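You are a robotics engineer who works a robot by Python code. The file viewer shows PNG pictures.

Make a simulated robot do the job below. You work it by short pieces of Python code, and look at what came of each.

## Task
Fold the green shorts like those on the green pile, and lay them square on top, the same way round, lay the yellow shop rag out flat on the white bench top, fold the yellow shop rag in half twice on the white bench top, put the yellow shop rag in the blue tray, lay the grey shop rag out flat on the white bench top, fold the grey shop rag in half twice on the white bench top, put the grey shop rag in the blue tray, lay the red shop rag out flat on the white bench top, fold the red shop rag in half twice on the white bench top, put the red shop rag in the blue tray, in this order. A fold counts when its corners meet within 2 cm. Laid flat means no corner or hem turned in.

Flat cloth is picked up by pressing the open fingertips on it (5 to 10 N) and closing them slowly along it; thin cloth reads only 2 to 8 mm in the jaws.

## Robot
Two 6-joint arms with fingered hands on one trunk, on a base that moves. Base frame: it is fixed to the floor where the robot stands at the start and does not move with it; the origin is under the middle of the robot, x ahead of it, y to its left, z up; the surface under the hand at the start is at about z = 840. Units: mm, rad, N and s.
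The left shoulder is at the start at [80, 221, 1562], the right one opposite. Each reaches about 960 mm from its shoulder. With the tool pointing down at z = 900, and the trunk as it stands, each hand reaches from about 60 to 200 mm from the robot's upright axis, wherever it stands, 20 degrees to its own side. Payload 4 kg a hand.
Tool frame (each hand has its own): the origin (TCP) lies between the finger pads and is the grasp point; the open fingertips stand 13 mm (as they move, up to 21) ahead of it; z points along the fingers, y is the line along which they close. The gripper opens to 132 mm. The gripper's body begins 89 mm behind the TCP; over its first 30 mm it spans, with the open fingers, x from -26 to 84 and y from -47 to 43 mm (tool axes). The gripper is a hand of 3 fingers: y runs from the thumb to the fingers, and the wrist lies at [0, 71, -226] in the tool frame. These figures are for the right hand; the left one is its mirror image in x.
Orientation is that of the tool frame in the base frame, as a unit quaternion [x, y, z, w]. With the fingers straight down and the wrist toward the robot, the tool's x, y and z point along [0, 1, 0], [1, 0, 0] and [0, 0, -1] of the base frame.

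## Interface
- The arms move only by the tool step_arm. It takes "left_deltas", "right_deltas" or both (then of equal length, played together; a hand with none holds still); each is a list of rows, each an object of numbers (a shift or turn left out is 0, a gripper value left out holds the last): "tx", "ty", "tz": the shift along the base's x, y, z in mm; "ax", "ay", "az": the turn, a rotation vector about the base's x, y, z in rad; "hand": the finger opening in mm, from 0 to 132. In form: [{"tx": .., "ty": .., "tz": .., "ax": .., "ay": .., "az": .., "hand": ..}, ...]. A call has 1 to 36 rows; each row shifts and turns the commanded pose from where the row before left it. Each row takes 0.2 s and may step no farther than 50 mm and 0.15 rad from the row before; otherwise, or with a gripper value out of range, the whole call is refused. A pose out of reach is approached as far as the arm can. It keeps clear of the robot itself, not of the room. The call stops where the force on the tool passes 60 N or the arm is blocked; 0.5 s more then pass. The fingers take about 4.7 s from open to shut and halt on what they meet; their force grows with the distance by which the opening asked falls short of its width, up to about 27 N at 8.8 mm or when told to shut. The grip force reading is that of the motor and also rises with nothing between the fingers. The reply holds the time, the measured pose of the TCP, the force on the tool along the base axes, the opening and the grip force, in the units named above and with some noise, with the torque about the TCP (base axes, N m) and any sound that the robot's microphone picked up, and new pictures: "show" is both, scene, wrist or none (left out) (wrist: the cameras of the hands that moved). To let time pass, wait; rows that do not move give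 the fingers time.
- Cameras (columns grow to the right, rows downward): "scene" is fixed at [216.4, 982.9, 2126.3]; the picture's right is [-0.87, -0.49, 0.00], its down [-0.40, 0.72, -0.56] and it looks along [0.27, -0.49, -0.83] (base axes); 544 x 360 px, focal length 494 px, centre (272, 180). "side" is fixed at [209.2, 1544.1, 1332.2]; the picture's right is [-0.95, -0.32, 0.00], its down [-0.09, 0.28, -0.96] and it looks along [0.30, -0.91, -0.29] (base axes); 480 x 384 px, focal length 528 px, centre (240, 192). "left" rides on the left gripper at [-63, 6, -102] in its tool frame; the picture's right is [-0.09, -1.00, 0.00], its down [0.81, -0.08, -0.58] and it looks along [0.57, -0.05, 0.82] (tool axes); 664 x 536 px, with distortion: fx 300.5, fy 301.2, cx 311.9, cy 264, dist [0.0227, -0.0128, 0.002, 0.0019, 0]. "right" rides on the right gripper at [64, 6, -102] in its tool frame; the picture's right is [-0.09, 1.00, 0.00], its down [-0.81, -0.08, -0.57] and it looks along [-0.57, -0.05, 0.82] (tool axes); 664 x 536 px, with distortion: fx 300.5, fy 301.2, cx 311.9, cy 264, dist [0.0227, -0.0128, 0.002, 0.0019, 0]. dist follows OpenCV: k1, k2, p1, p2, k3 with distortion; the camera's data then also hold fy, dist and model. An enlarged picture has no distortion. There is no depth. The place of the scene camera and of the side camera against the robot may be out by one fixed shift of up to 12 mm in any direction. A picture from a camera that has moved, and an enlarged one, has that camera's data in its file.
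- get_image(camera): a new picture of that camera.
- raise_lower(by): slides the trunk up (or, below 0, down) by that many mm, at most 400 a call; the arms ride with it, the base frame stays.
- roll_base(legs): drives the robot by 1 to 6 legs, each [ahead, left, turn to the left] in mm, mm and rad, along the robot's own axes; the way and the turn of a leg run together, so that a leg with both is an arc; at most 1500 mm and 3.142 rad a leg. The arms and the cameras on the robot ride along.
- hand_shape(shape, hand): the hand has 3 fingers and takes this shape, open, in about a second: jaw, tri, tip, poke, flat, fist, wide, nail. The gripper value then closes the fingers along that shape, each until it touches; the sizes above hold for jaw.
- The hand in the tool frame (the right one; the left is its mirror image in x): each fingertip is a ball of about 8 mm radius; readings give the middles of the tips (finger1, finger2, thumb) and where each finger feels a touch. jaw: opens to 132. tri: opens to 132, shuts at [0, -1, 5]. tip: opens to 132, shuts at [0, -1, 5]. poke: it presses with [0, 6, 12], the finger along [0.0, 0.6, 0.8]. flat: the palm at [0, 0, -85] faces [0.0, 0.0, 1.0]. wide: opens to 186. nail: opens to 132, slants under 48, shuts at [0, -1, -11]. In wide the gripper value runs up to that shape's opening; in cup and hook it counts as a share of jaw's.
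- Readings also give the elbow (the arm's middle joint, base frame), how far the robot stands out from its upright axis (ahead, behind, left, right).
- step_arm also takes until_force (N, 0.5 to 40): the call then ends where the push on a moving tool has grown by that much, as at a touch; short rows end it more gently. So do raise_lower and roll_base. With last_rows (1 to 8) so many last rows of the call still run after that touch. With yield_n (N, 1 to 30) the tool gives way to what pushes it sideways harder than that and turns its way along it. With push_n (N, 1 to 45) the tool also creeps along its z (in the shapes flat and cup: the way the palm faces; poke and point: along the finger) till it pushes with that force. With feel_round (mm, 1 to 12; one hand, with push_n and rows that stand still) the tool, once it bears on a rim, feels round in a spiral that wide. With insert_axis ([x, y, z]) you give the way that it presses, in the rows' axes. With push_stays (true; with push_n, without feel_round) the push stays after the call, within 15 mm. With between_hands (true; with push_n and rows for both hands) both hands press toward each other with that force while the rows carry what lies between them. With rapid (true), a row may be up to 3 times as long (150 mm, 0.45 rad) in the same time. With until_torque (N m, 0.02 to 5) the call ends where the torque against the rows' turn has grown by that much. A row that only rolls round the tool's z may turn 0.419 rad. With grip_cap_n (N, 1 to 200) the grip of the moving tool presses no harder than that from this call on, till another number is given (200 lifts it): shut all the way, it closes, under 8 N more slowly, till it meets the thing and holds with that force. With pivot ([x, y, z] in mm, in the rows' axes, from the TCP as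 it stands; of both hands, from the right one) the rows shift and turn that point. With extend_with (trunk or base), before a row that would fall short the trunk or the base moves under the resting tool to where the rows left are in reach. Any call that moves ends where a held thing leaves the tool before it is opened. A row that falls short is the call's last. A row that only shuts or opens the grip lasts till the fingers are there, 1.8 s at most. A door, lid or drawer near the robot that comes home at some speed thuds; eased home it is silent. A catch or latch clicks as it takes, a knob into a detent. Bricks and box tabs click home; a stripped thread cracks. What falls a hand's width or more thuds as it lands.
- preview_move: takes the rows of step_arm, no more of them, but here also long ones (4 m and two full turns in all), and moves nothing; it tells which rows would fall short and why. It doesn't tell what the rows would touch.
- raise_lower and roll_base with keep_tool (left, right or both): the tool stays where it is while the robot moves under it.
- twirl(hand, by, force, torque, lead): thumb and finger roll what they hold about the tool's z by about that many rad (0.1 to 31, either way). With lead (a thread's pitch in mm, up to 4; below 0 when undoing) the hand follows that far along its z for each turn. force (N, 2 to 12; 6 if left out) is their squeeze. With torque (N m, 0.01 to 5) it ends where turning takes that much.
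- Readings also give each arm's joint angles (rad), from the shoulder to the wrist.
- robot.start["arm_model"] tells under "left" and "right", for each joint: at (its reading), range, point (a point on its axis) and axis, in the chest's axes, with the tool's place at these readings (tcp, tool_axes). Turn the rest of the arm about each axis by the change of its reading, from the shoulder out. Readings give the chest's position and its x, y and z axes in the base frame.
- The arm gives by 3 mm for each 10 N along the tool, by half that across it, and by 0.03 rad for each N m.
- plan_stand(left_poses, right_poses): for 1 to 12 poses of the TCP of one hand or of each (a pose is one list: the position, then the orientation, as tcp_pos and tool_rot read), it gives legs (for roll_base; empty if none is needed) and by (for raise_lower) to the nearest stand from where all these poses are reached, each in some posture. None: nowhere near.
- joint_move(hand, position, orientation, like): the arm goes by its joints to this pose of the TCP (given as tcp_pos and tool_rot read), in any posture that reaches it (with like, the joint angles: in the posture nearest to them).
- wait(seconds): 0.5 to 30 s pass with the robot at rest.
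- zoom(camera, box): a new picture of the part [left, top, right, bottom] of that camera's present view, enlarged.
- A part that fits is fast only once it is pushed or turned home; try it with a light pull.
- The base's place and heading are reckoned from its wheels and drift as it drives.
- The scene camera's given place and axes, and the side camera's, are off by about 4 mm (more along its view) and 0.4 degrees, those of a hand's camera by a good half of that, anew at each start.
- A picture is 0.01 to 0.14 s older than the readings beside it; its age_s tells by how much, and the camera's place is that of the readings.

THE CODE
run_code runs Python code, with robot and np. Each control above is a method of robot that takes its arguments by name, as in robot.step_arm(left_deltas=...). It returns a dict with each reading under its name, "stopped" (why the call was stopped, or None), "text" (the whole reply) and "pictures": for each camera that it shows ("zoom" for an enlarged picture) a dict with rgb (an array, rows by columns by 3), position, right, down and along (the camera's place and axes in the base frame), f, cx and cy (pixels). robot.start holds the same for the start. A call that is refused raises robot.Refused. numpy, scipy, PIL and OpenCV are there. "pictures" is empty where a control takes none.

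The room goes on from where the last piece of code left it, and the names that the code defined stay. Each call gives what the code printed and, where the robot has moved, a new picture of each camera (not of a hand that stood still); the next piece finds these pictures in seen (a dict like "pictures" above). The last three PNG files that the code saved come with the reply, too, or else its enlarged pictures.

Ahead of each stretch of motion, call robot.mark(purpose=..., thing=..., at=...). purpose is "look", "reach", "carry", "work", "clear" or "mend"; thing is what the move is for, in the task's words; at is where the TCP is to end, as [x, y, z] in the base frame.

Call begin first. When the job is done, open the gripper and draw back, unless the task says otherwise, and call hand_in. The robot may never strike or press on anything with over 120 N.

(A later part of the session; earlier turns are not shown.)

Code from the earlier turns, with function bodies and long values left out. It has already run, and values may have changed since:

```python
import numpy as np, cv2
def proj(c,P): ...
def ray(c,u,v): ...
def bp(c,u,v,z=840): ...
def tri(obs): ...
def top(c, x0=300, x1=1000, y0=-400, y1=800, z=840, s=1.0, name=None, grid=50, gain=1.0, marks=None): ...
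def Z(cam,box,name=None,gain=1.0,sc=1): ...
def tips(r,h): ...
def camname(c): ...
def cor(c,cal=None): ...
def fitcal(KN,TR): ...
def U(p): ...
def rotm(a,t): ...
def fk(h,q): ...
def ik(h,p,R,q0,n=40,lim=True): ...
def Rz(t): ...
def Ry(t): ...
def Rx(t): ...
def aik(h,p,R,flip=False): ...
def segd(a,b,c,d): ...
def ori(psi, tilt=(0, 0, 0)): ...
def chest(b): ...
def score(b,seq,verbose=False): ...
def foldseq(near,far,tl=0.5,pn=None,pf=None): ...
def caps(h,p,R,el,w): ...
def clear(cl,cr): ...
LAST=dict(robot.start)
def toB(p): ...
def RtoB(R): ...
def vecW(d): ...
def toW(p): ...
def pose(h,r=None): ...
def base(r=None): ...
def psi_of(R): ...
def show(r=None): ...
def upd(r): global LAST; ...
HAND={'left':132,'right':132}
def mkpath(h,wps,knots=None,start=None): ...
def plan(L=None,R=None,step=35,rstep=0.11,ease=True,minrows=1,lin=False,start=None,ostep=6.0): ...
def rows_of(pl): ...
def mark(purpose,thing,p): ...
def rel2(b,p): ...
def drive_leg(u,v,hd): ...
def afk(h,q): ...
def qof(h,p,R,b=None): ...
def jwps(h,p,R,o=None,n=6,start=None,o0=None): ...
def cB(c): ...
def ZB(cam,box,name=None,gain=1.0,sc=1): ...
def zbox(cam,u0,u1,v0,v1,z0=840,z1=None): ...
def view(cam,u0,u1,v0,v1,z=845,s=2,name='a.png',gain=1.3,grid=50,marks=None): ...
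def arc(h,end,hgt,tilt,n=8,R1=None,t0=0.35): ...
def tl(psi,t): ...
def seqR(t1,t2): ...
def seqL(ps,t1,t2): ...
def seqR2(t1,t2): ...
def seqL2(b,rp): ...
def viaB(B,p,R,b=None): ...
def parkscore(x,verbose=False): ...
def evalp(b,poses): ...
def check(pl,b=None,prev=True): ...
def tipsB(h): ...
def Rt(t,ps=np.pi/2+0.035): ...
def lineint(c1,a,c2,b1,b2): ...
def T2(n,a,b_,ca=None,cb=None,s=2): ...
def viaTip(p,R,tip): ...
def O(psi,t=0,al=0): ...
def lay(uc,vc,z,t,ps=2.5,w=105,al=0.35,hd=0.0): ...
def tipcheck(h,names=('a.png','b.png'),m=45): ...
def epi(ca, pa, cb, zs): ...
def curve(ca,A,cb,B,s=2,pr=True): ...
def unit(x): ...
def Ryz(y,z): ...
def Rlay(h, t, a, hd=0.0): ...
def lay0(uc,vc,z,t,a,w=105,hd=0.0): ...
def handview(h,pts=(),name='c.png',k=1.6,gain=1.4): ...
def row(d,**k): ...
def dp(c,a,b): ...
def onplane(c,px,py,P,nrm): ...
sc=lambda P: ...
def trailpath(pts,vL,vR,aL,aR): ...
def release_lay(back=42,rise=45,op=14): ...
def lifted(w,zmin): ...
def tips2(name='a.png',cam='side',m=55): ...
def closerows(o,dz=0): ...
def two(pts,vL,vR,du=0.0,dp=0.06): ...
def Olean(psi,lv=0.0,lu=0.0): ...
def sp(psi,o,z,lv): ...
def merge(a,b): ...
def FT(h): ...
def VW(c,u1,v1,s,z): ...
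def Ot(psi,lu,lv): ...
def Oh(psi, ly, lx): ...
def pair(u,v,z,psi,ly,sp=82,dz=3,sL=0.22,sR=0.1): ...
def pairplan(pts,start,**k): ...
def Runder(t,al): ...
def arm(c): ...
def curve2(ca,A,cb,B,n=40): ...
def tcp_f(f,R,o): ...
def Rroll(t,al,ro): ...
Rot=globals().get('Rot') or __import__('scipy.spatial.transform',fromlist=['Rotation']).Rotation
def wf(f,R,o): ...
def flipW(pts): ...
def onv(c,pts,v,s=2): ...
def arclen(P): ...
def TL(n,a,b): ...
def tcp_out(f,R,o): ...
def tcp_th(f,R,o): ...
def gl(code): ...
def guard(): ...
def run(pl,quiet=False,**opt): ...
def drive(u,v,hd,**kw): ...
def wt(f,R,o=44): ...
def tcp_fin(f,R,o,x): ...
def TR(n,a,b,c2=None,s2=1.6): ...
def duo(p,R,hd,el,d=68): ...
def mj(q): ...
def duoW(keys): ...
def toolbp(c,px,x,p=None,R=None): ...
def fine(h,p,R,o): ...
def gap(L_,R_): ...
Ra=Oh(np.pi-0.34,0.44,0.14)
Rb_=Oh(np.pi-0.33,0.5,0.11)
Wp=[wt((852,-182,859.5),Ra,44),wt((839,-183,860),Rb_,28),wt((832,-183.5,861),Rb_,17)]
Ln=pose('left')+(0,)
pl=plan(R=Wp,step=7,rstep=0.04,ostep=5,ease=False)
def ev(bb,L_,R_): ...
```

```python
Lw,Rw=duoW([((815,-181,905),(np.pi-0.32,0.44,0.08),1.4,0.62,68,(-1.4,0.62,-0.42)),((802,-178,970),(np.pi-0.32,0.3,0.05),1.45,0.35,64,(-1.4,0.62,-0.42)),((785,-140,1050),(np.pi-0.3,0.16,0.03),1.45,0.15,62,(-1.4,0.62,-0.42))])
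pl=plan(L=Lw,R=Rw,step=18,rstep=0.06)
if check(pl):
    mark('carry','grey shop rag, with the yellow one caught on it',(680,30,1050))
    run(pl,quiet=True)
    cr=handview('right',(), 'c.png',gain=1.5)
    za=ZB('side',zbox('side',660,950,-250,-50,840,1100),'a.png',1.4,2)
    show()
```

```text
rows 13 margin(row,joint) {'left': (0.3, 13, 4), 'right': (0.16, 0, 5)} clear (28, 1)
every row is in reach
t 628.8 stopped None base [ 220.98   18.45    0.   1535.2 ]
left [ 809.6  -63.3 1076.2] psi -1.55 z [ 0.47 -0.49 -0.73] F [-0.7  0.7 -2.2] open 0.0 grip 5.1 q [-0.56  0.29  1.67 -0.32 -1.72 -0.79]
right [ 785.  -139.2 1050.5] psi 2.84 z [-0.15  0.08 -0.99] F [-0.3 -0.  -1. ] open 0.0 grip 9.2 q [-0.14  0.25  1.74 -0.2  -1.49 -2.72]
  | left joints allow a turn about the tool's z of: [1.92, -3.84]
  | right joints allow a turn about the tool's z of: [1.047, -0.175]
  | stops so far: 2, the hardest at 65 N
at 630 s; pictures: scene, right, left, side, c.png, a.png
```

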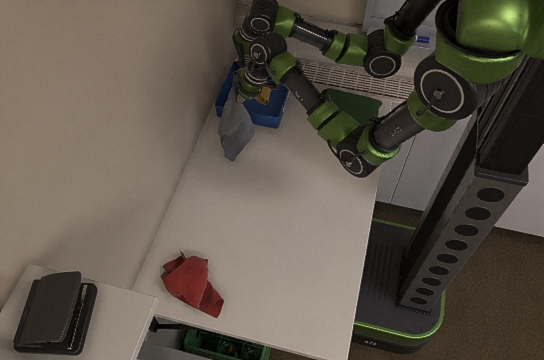

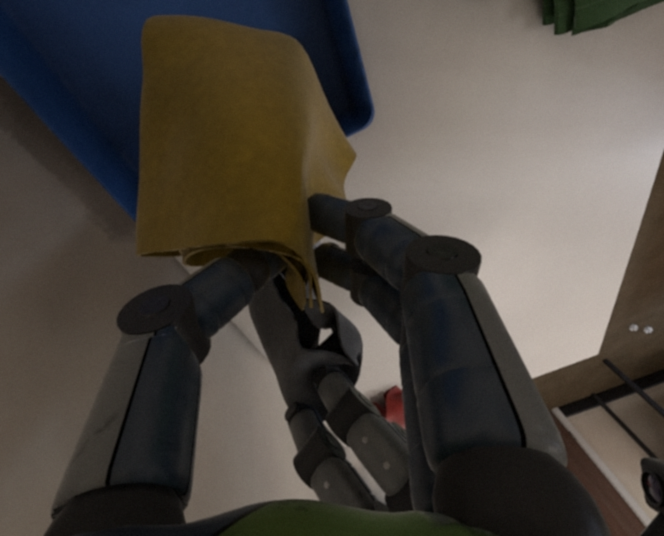

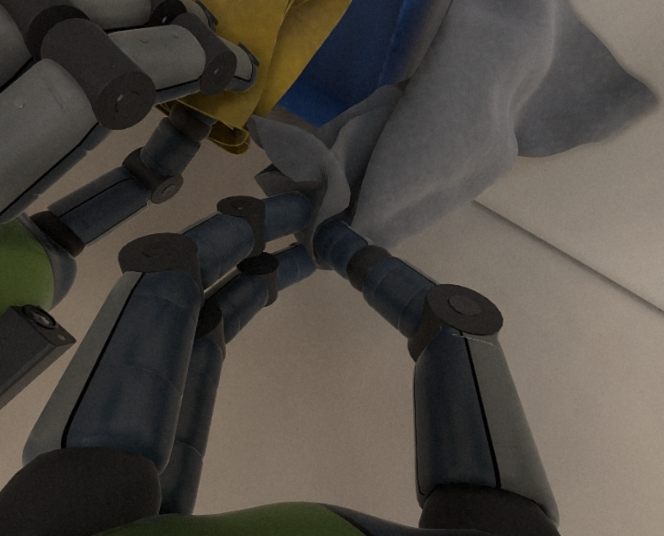

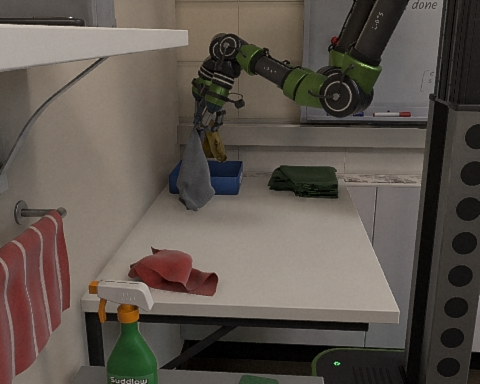

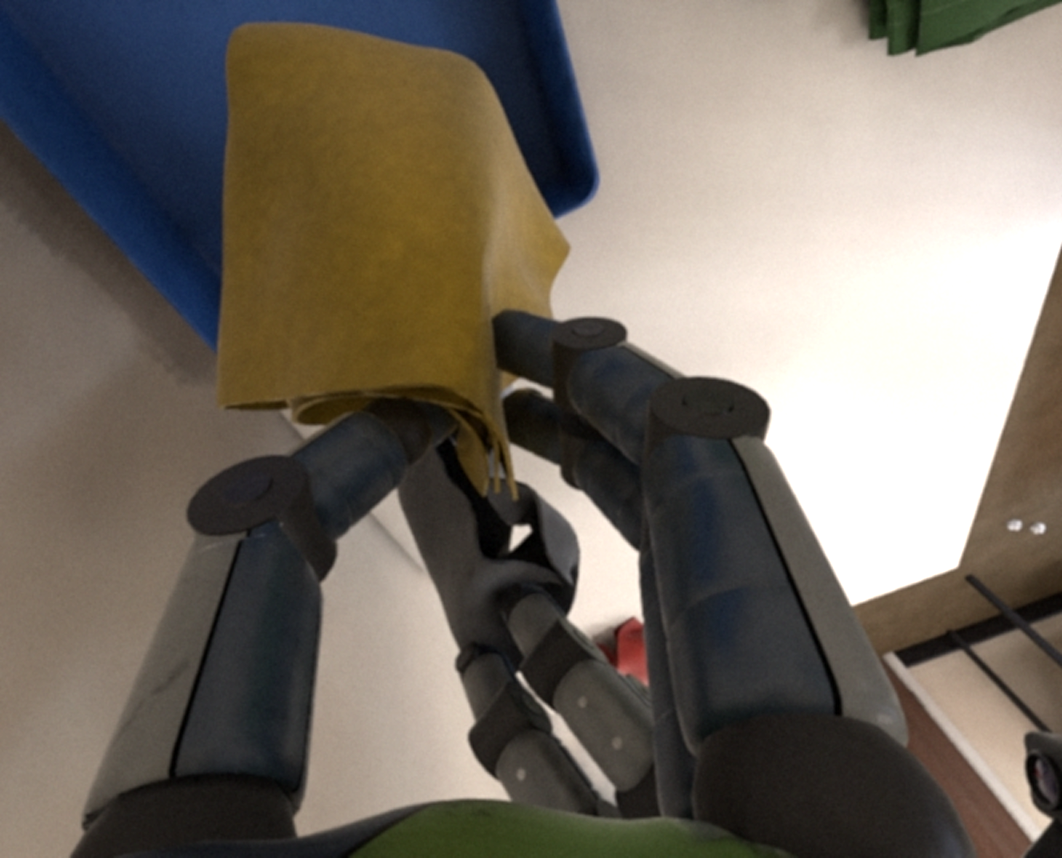

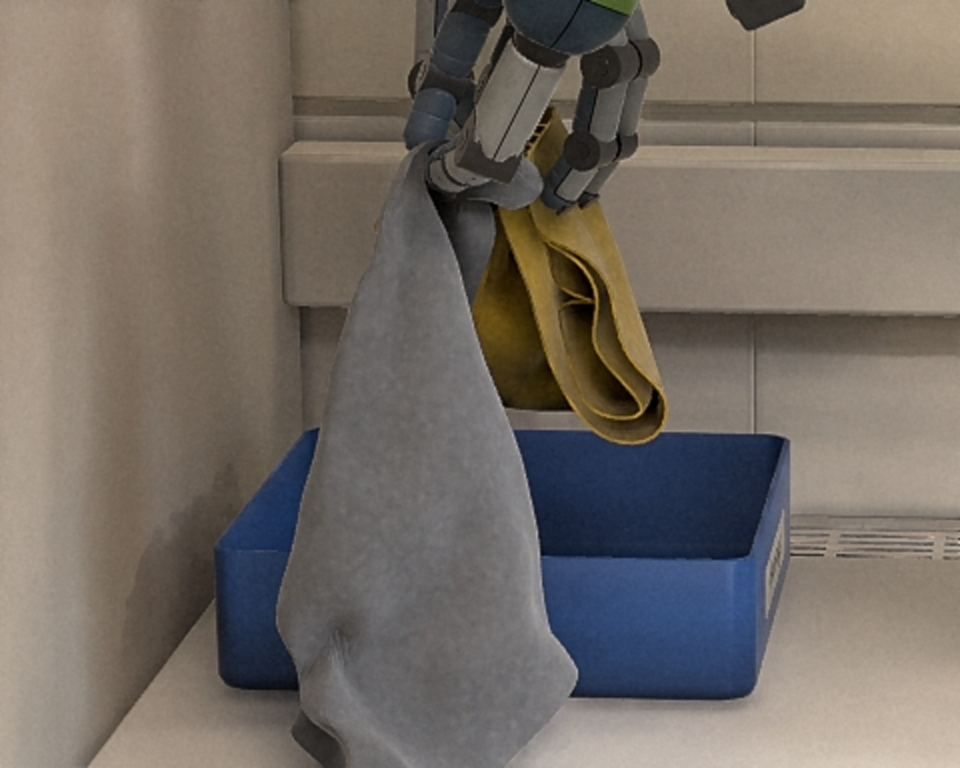

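```python
THING='grey shop rag'
mark('carry',THING,(675,30,1050))
drive(110,185,0)
za=ZB('side',zbox('side',560,850,-50,200,840,1120),'a.png',1.4,2)
zb=ZB('scene',zbox('scene',520,900,-120,300,840,1080),'b.png',1.3,2)
cl=handview('left',(), 'c.png',gain=1.6)
```

```text
t 632.1 stopped None base [ 108.33  187.45    0.   1535.2 ]
left [ 696.8  105.6 1075.8] psi -1.55 z [ 0.47 -0.49 -0.73] F [-1.   0.9 -1.7] open 0.0 grip 5.0 q [-0.55  0.29  1.67 -0.32 -1.72 -0.79]
right [ 672.    28.8 1050. ] psi 2.84 z [-0.15  0.08 -0.99] F [ 0.   0.2 -0.5] open 0.0 grip 8.7 q [-0.14  0.25  1.74 -0.2  -1.49 -2.72]
  | stops so far: 2, the hardest at 65 N
at 633 s; pictures: scene, right, left, side, a.png, b.png, c.png
```

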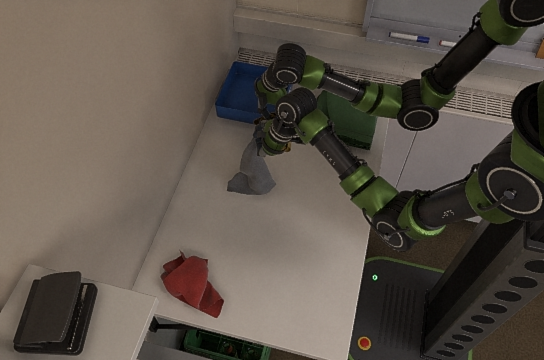

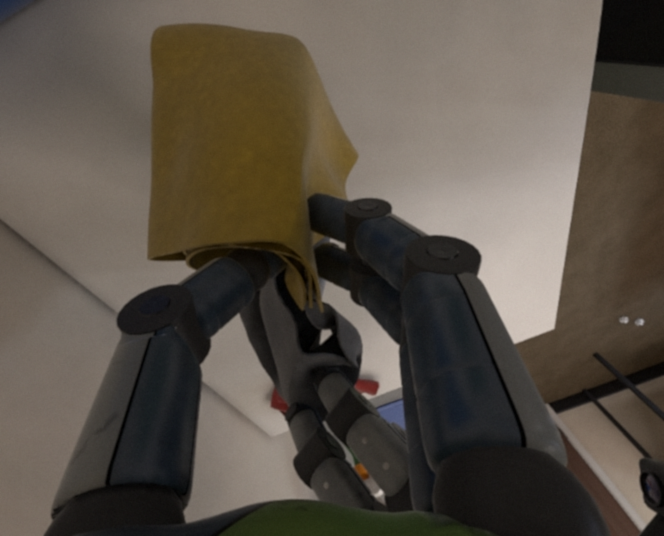

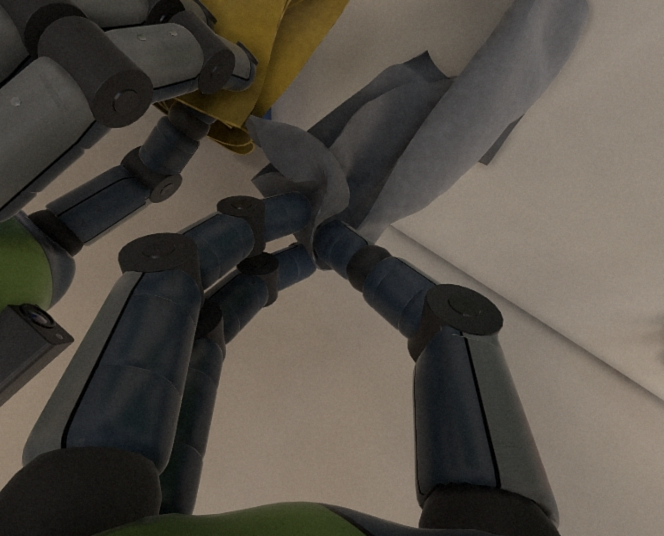

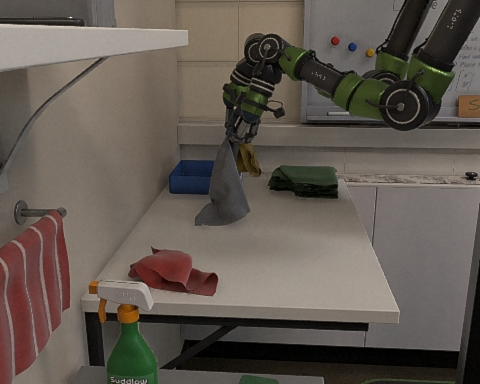

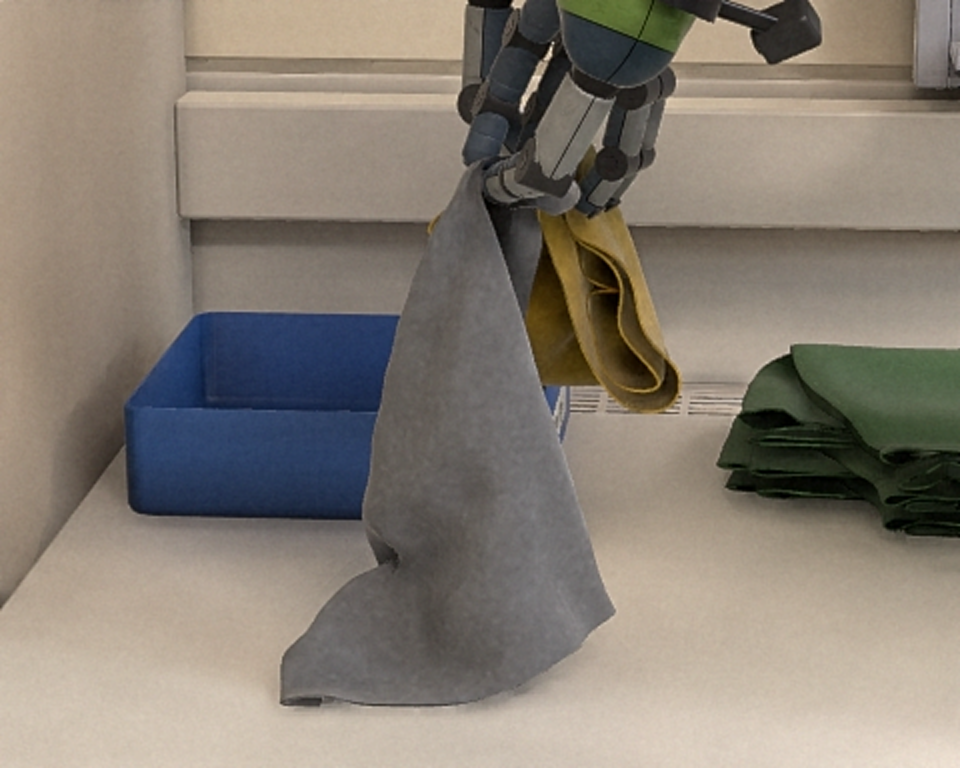

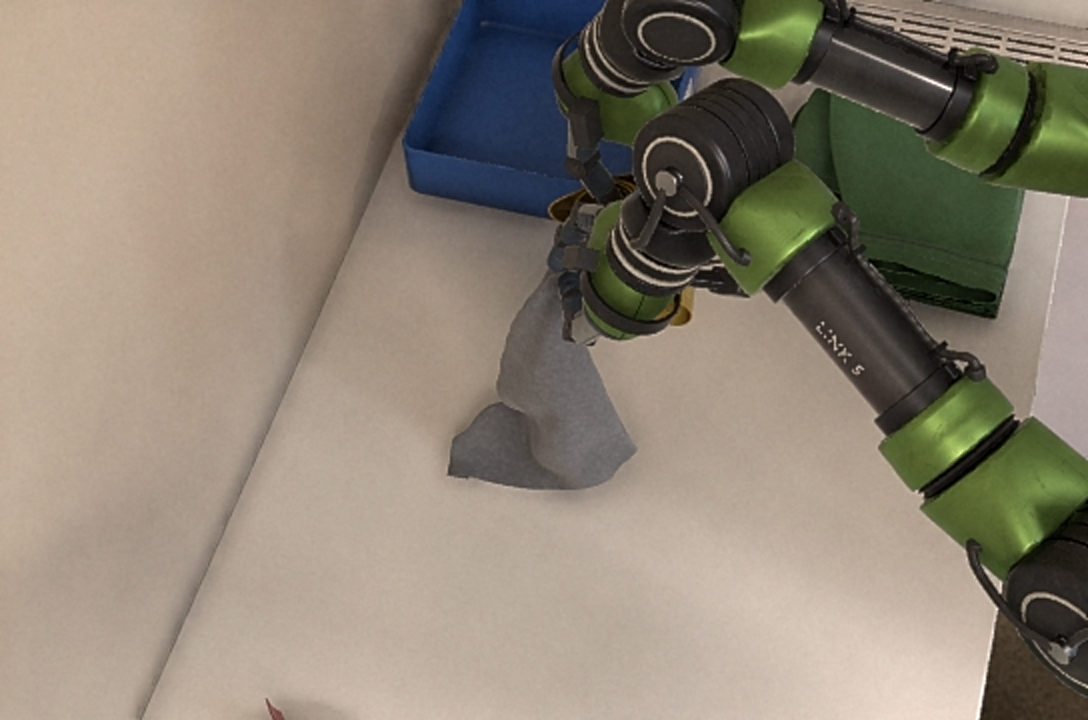

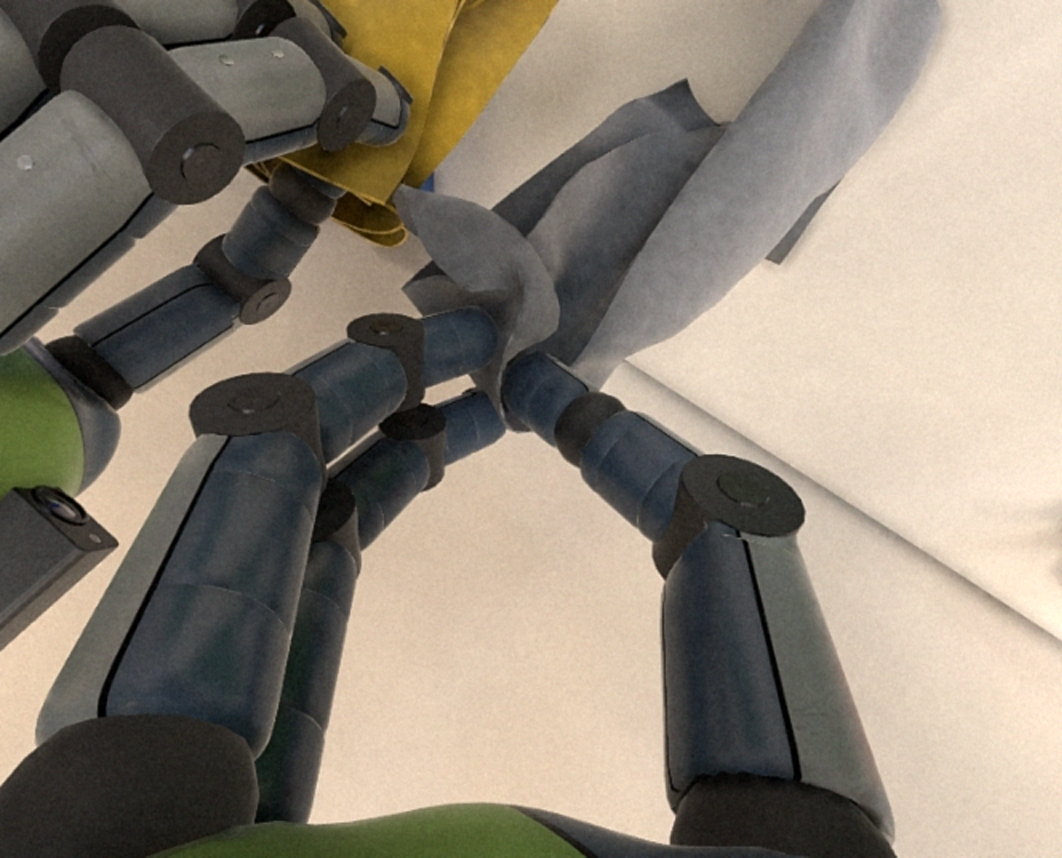

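```python
pL,RL_=pose('left');pR,RR_=pose('right')
Lw=[(pL+[0,-2,-14],RL_,20),(pL-RL_[:,2]*30+[0,8,-14],RL_,34),(np.array([645,200,1090.]),Oh(-1.8,0.72,-0.55),36),(np.array([640,300,1060.]),Oh(-2.3,0.65,-0.95),36)]
Rw=[(pR,RR_,None),(pR+[0,0,3],RR_,None),(np.array([665,35,1130.]),Oh(np.pi-0.24,0.02,-0.04),None),(np.array([655,50,1225.]),Oh(np.pi-0.15,-0.15,-0.12),None)]
pl=plan(L=Lw,R=Rw,step=22,rstep=0.09,ostep=6)
N=len(pl['left'][0]);print([gap((pl['left'][0][i],pl['left'][1][i].as_matrix(),pl['left'][2][i]),(pl['right'][0][i],pl['right'][1][i].as_matrix(),0))[0] for i in range(0,N,2)], Lw[-1][1][:,2].round(2))
if check(pl):
    mark('reach',THING,(650,150,970))
    run(pl)
    upd(robot.wait(seconds=1))
    za=ZB('side',zbox('side',500,850,0,150,840,1280),'a.png',1.4,2)
    zb=ZB('scene',zbox('scene',520,850,-80,250,840,1230),'b.png',1.3,2)
    cl=handview('left',(), 'c.png',gain=1.6)
```

```text
[np.float64(29.8), np.float64(26.4), np.float64(22.7), np.float64(28.9), np.float64(50.3), np.float64(86.0), np.float64(122.0), np.float64(164.5), np.float64(213.8), np.float64(242.1)] [ 0.22 -0.89 -0.41]
rows 18 margin(row,joint) {'left': (0.28, 7, 4), 'right': (0.06, 18, 5)} clear (27, 3)
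every row is in reach
t 639.0 stopped None base [ 107.16  189.3     0.   1535.2 ]
left [ 639.2  300.1 1060.4] psi -2.63 z [ 0.22 -0.89 -0.41] F [ 0.7  0.  -1.7] open 34.5 grip 0.1 q [ 0.17 -0.07  1.84  0.61 -1.13 -2.21]
right [ 654.2   50.2 1225.1] psi 3.0 z [ 0.12 -0.14 -0.98] F [-0.1  1.1 -0.4] open 0.0 grip 9.1 q [-0.32  0.31  2.17 -0.44 -1.71 -2.95]
  | left joints allow a turn about the tool's z of: [0.524, -1.396]
  | right joints allow a turn about the tool's z of: [0.873, 0.0]
  | stops so far: 2, the hardest at 65 N
at 641 s; pictures: scene, right, left, side, a.png, b.png, c.png
```

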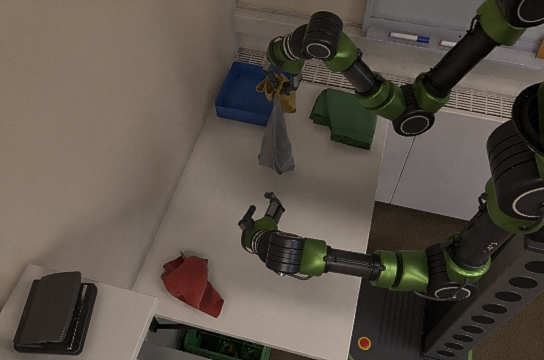

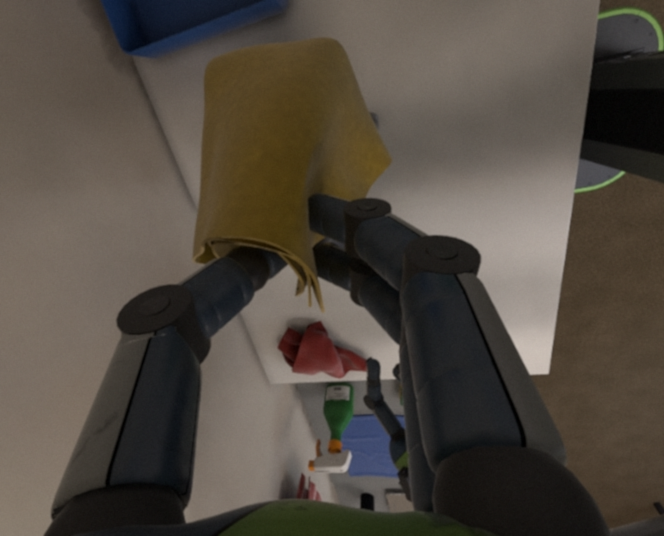

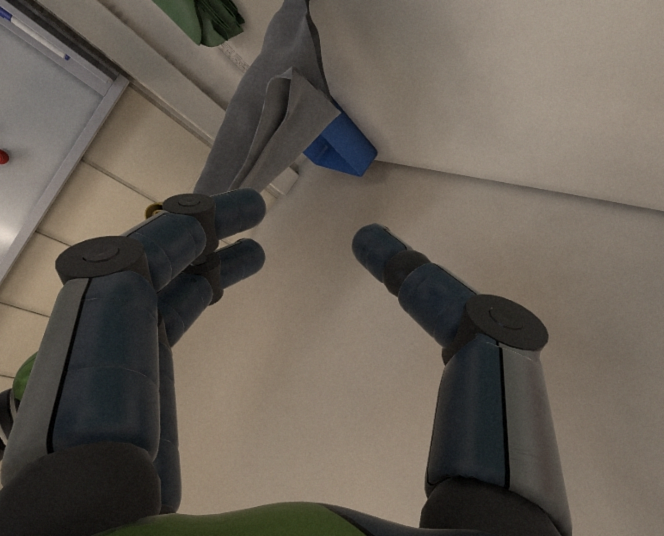

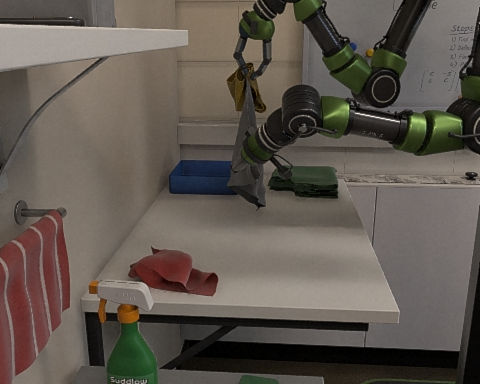

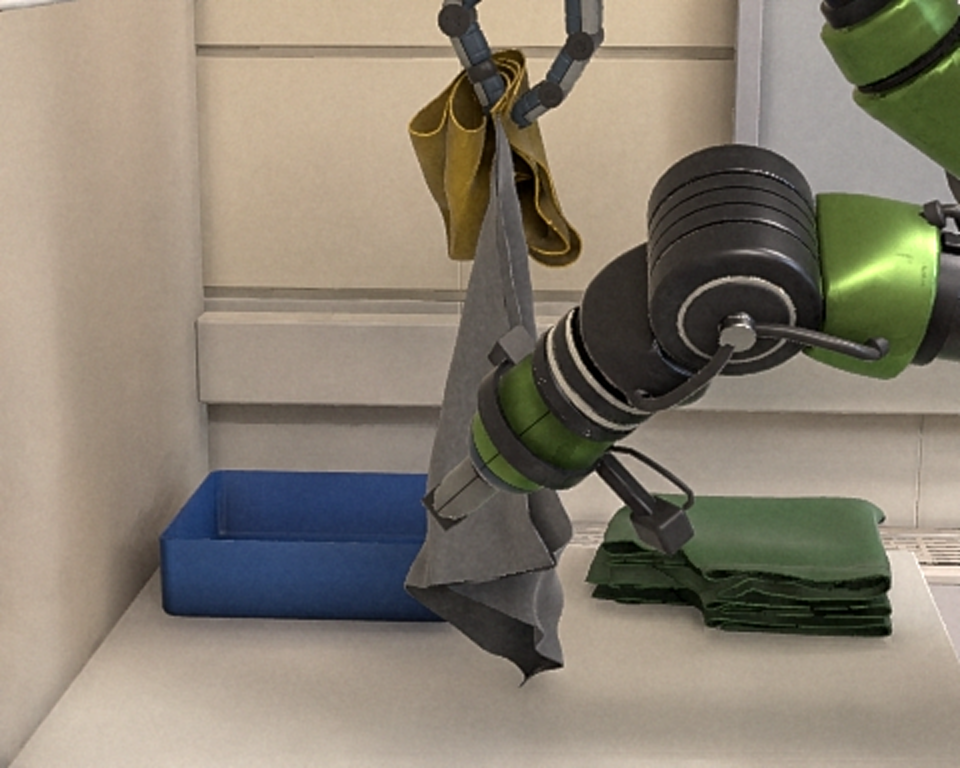

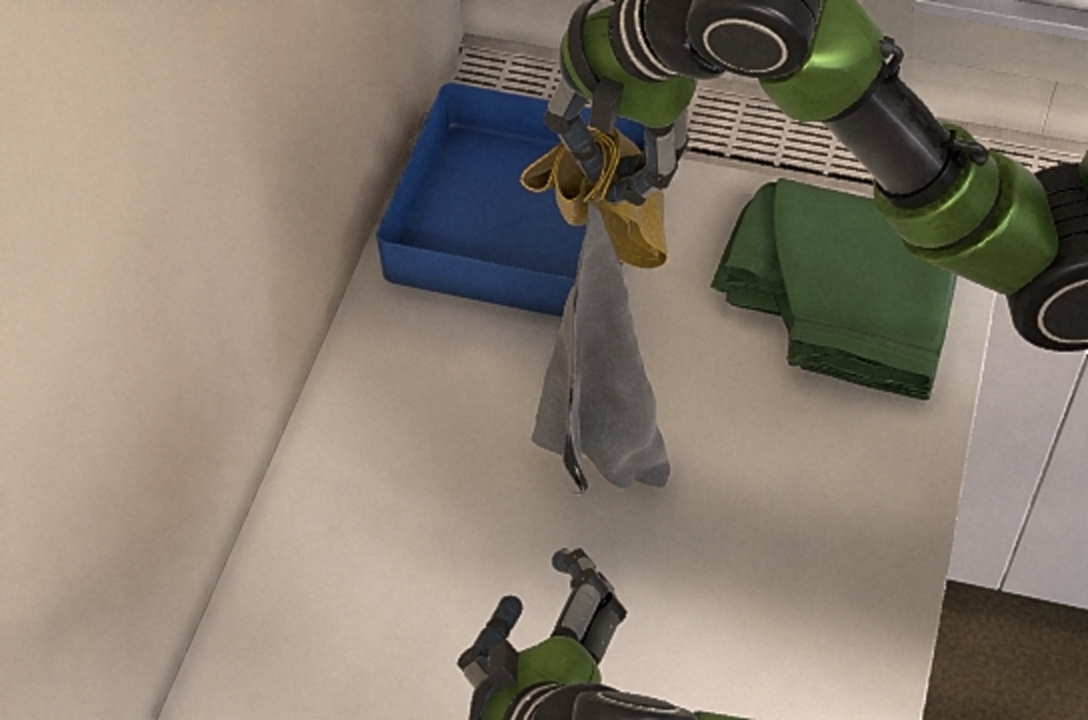

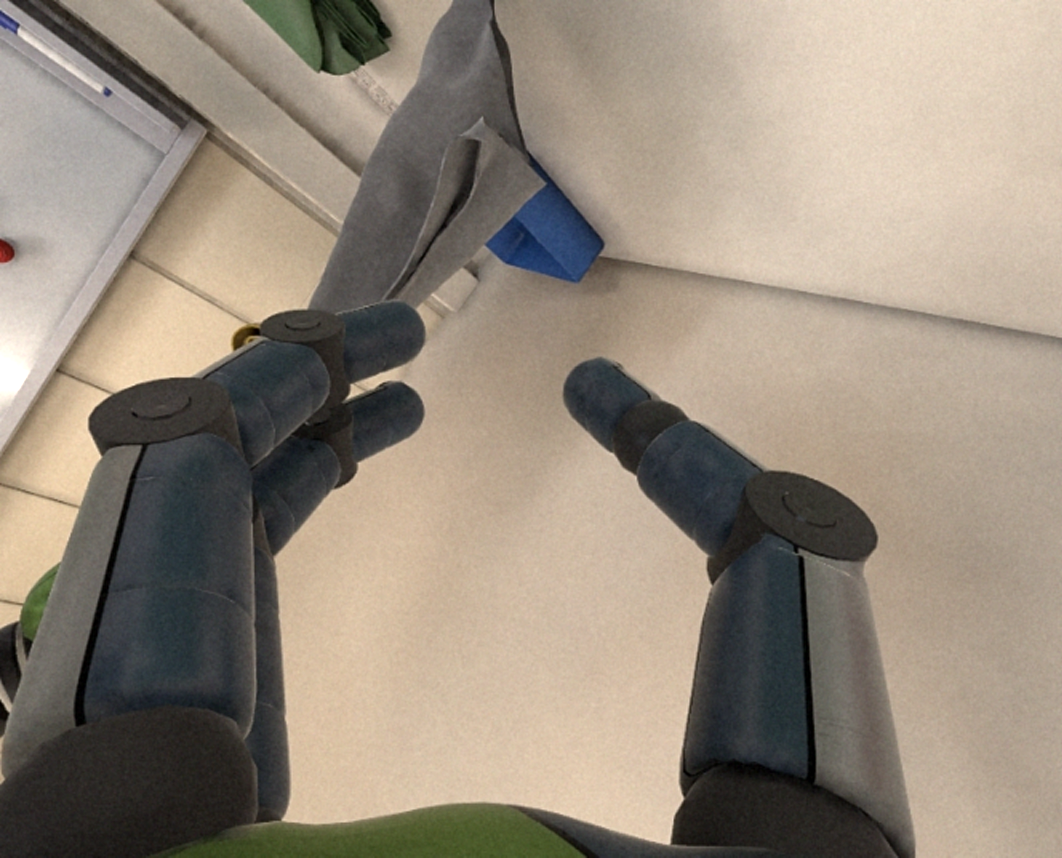

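```python
zl=ZB('left',[170,0,400,200],'a.png',1.7,2)
zb=ZB('scene',zbox('scene',590,730,0,170,860,1120),'b.png',1.5,2)
za=ZB('side',zbox('side',590,720,30,90,1080,1270),'c.png',1.4,2)
```

```text
at 643 s; pictures: a.png, b.png, c.png
```

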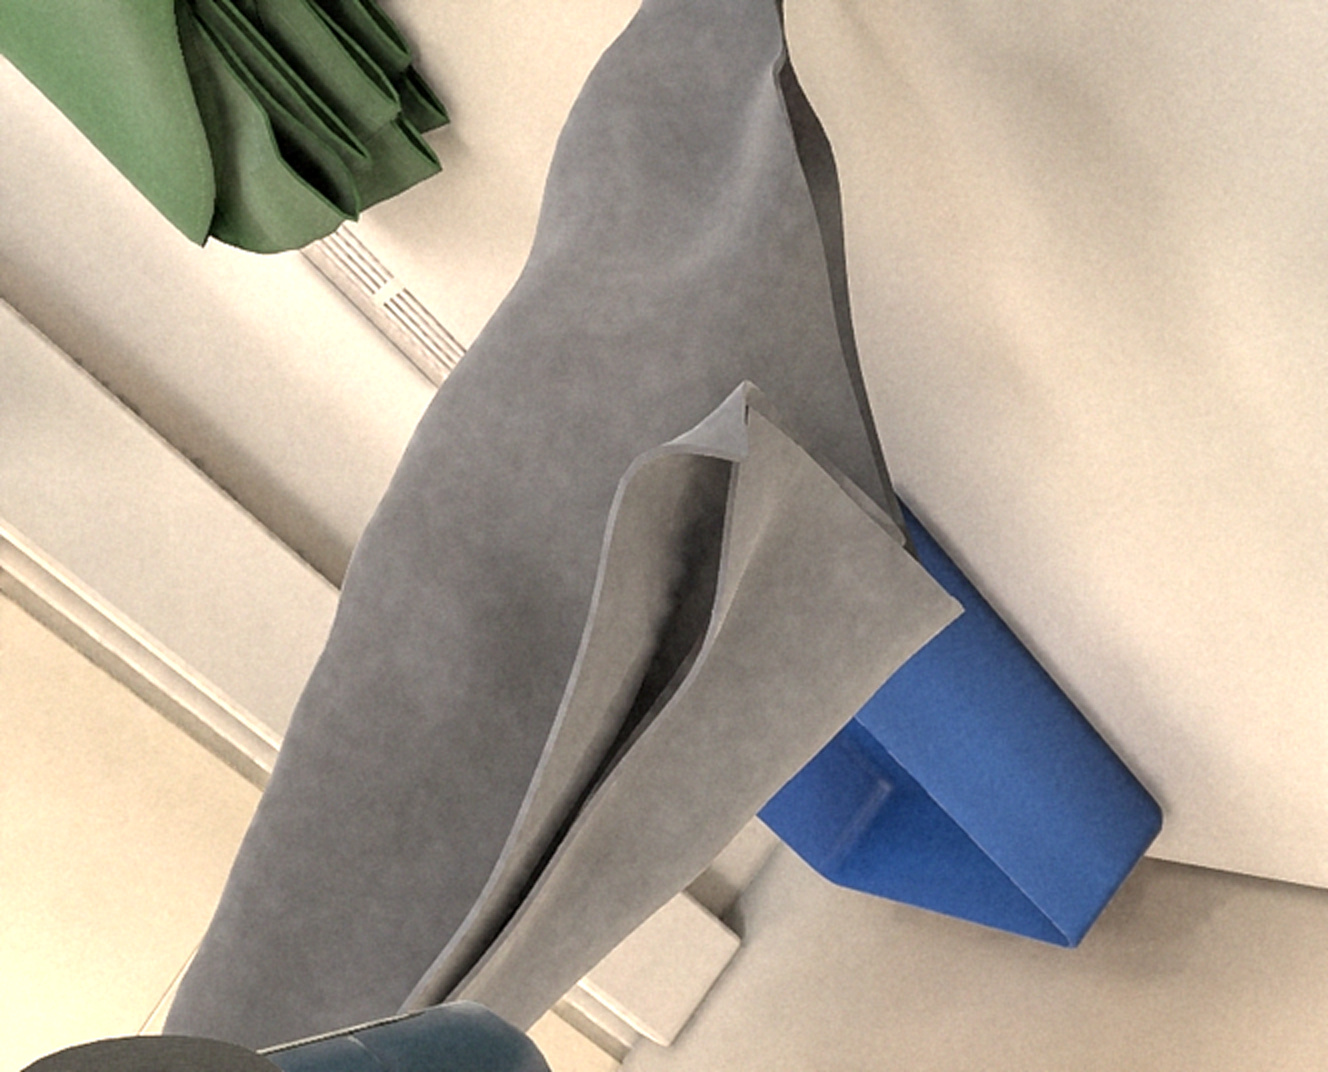

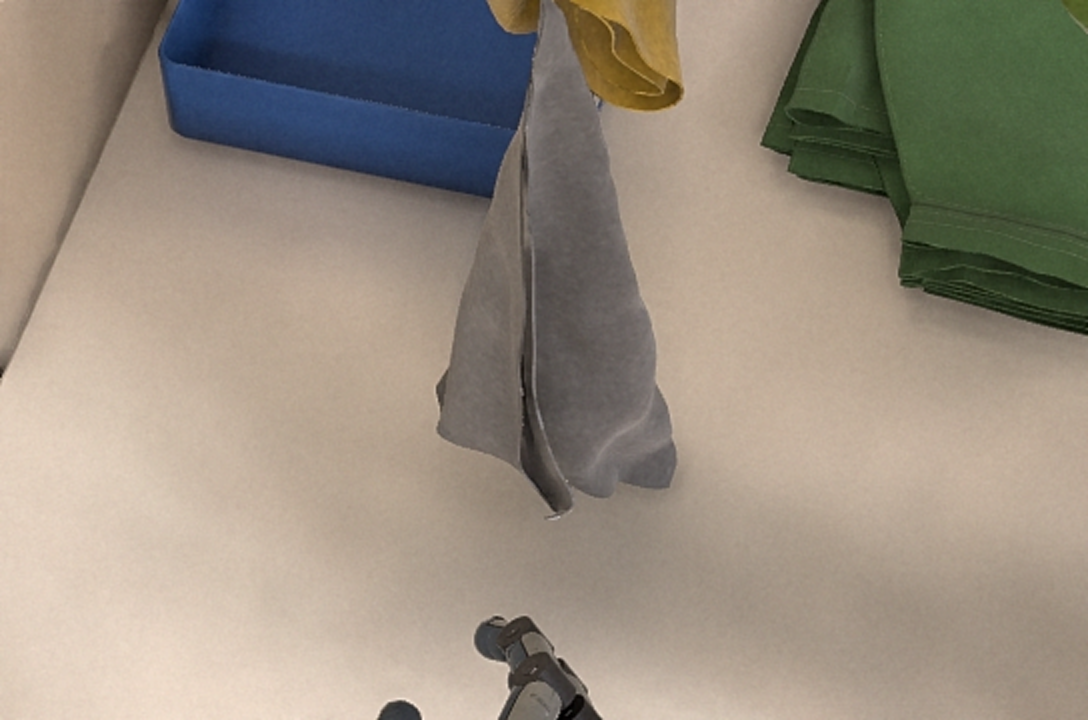

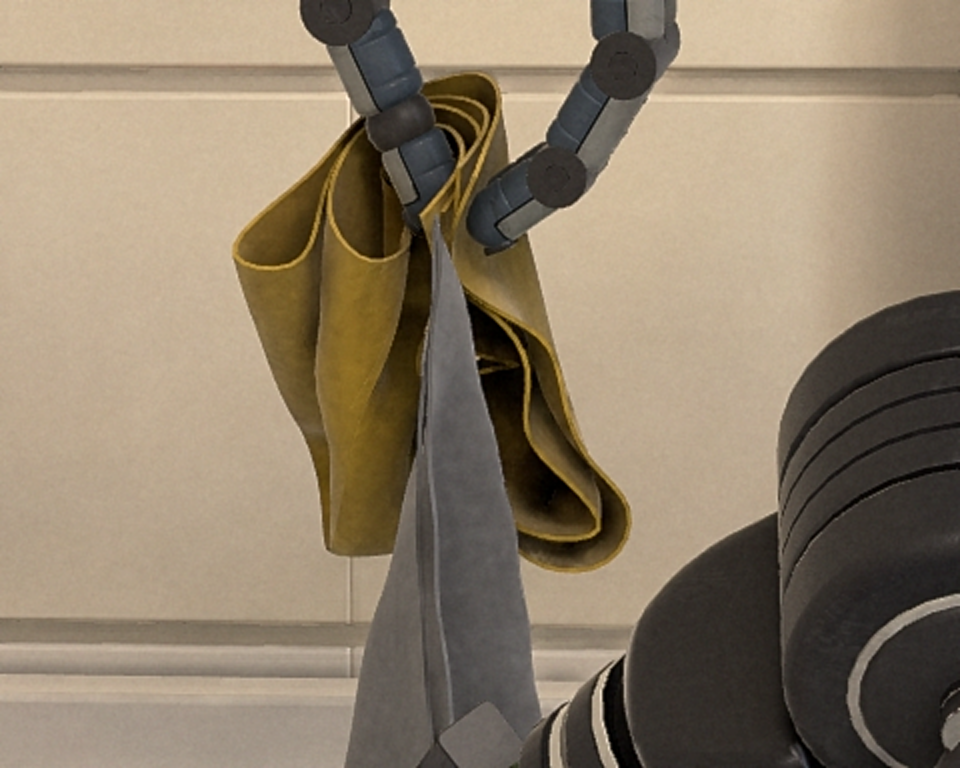

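```python
A_=arm(za);B_=arm(zb)
print(tri([(zl,750/2,385/2),(B_,560/2,515/2)]),tri([(zl,963/2,607/2),(B_,438/2,430/2)]),tri([(zl,630/2,470/2),(B_,568/2,500/2)]))
zl2=ZB('left',[262,62,345,129],'a.png',1.7,2)
zb2=ZB('scene',zbox('scene',620,700,70,150,940,1010),'b.png',1.6,2)
za2=ZB('side',zbox('side',600,720,70,150,900,1010),'c.png',1.6,2)
```

```text
(array([640.5, 132.1, 951.9]), [1.0, 1.0]) (array([710.1,  86.2, 930.8]), [0.9, 0.9]) (array([633.3, 139.2, 976.3]), [2.8, 2.8])
at 643 s; pictures: a.png, b.png, c.png
```

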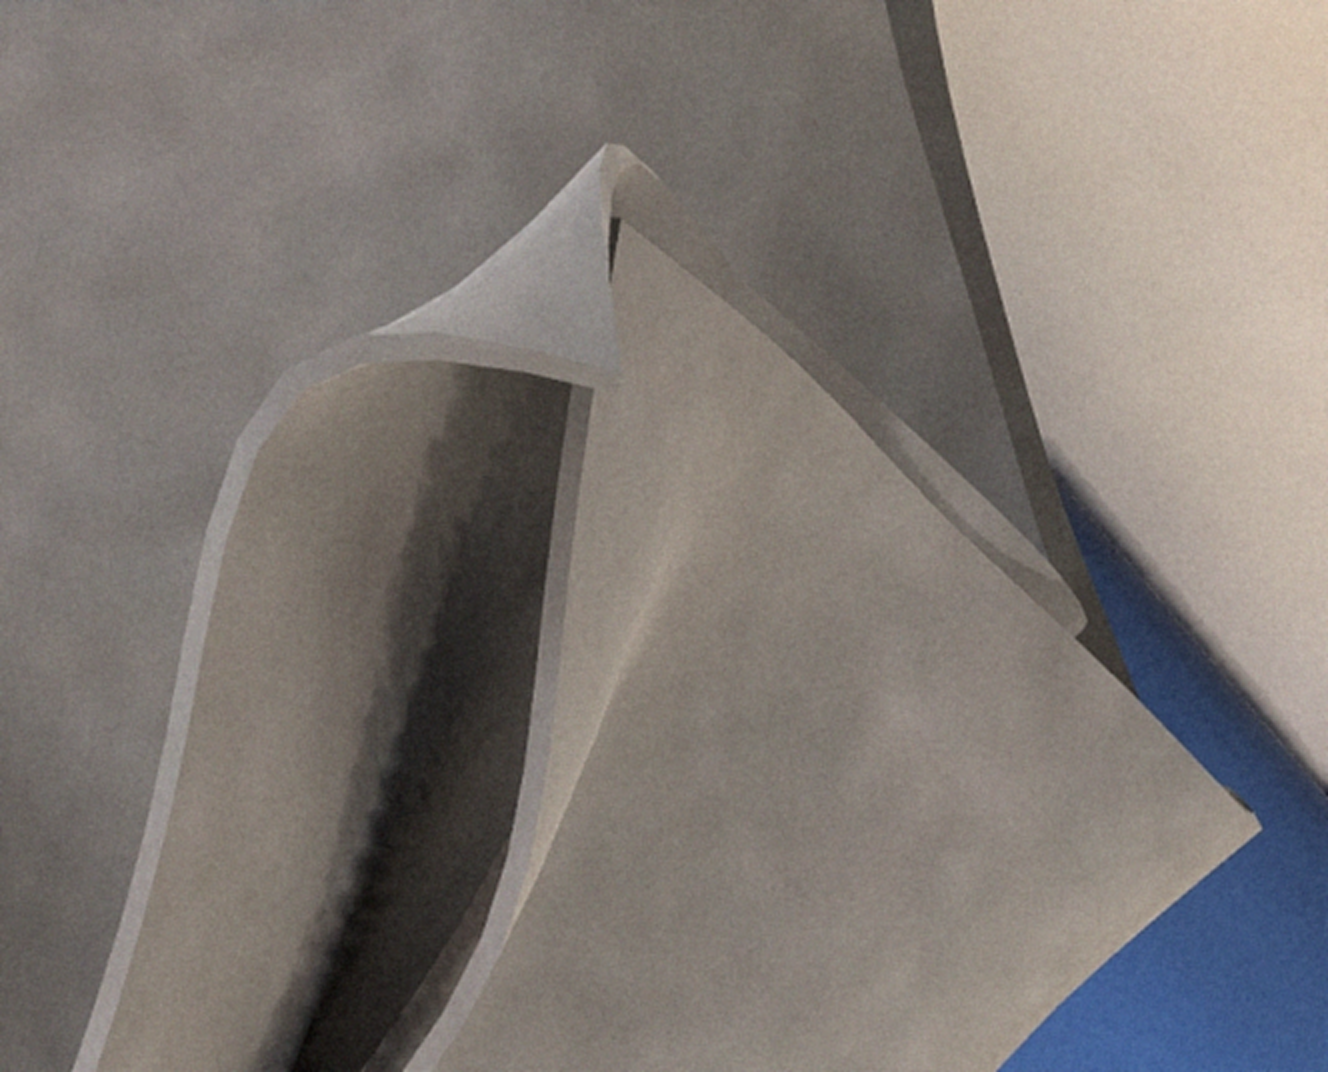

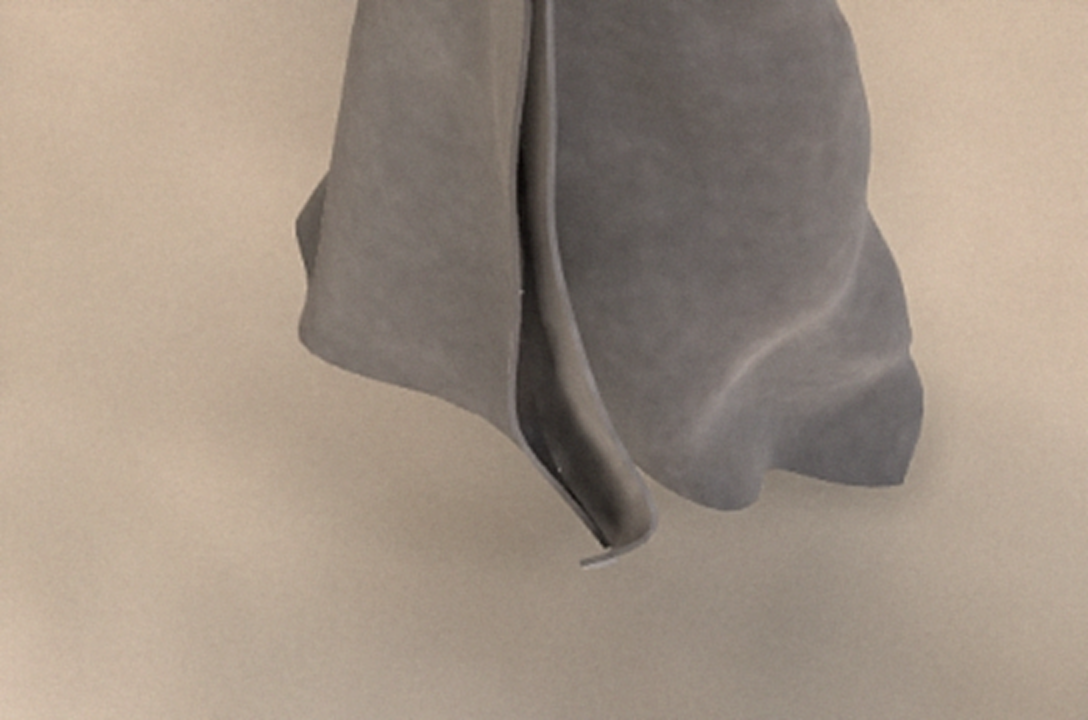

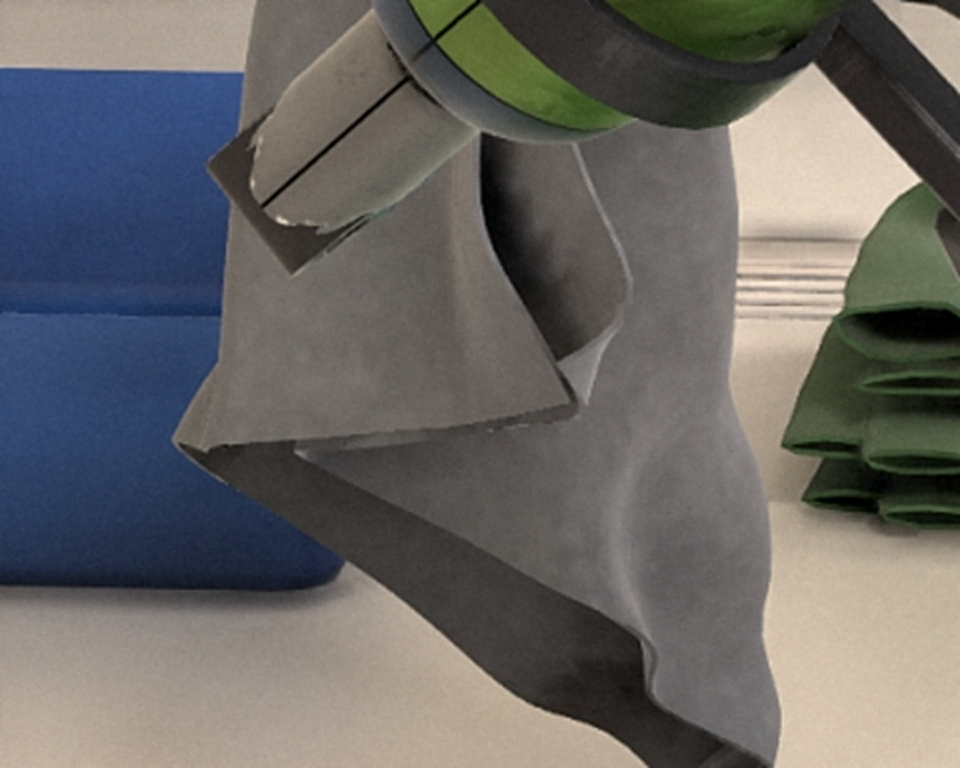

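```python
A2_=arm(za2);B2_=arm(zb2)
def t3(n,l=None,b=None,a=None):
    obs=[(c,p[0]/2,p[1]/2) for c,p in((zl2,l),(B2_,b),(A2_,a)) if p is not None];P_,e=tri(obs);print(n,P_,e);return P_
Qt=t3('Q tip',(612,385),(583,563),(555,362))
Xk=t3('X kink',(612,148),None,(585,405))
Yt=t3('Y tip',(622,220),(607,547),(575,403))
H1=t3('hem1 bend',(245,445),(655,522),(628,300))
H1b=t3('hem1 up',(165,780),(612,425),(590,175))
H2=t3('hem2',(530,790),(515,425),(490,240))
Xf=t3('X fold',(1082,625),None,(298,452))
Yf=t3('Y fold',(1260,828),(303,340),(205,447))
```

```text
Q tip [644.3 144.  965.6] [2.2, 0.7, 2.0]
X kink [640.1 130.1 953.5] [2.2, 2.2]
Y tip [642.2 133.7 955.8] [1.7, 1.0, 1.2]
hem1 bend [632.3 141.  978. ] [2.2, 0.9, 1.4]
hem1 up [640.  134.7 994.7] [3.7, 2.2, 2.9]
hem2 [657.6 129.3 980.7] [4.4, 2.7, 3.5]
X fold [694.3  79.3 929.9] [1.1, 1.1]
Y fold [709.6  89.2 933.3] [1.3, 0.4, 1.4]
at 643 s; pictures: none, as the robot has not moved
```

```python
def Rhor(hd,dip,side=-1,roll=0.0):
    z=np.array([np.cos(hd)*np.cos(dip),np.sin(hd)*np.cos(dip),-np.sin(dip)]);y=np.array([np.cos(hd+side*np.pi/2),np.sin(hd+side*np.pi/2),0.])
    return np.stack([np.cross(y,z),y,z],1)@Rot.from_rotvec([0,0,roll]).as_matrix()
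for hd_ in(-0.8,-0.96,-1.1,-1.3):
    for dip in(0.0,0.15):
        R_=Rhor(hd_,dip);o,cc=evalp(base(),{'left':(tcp_th((653,134.5,981),R_,28),R_),'right':pose('right')});print(hd_,dip,o['left'][0].round(2),round(float(o['left'][1]),2),round(cc))
```

```text
-0.8 0.0 [-0.62 -0.09  1.22 -2.21 -0.67  0.75] 0.66 198
-0.8 0.15 [-0.62 -0.13  1.38 -1.89 -0.55  0.34] 0.76 176
-0.96 0.0 [-0.49 -0.1   1.23 -2.64 -0.49  1.12] 0.22 212
-0.96 0.15 [-0.49 -0.14  1.38 -2.28 -0.31  0.66] 0.59 208
-1.1 0.0 [-0.38 -0.08  1.21  3.08 -0.44  1.62] -0.22 213
-1.1 0.15 [-0.38 -0.12  1.37  3.08 -0.21  1.54] -0.22 211
-1.3 0.0 [-0.24 -0.01  1.14  2.42 -0.56  2.21] 0.44 215
-1.3 0.15 [-0.25 -0.06  1.3   2.08 -0.4   2.46] 0.54 213
at 643 s; pictures: none, as the robot has not moved
```

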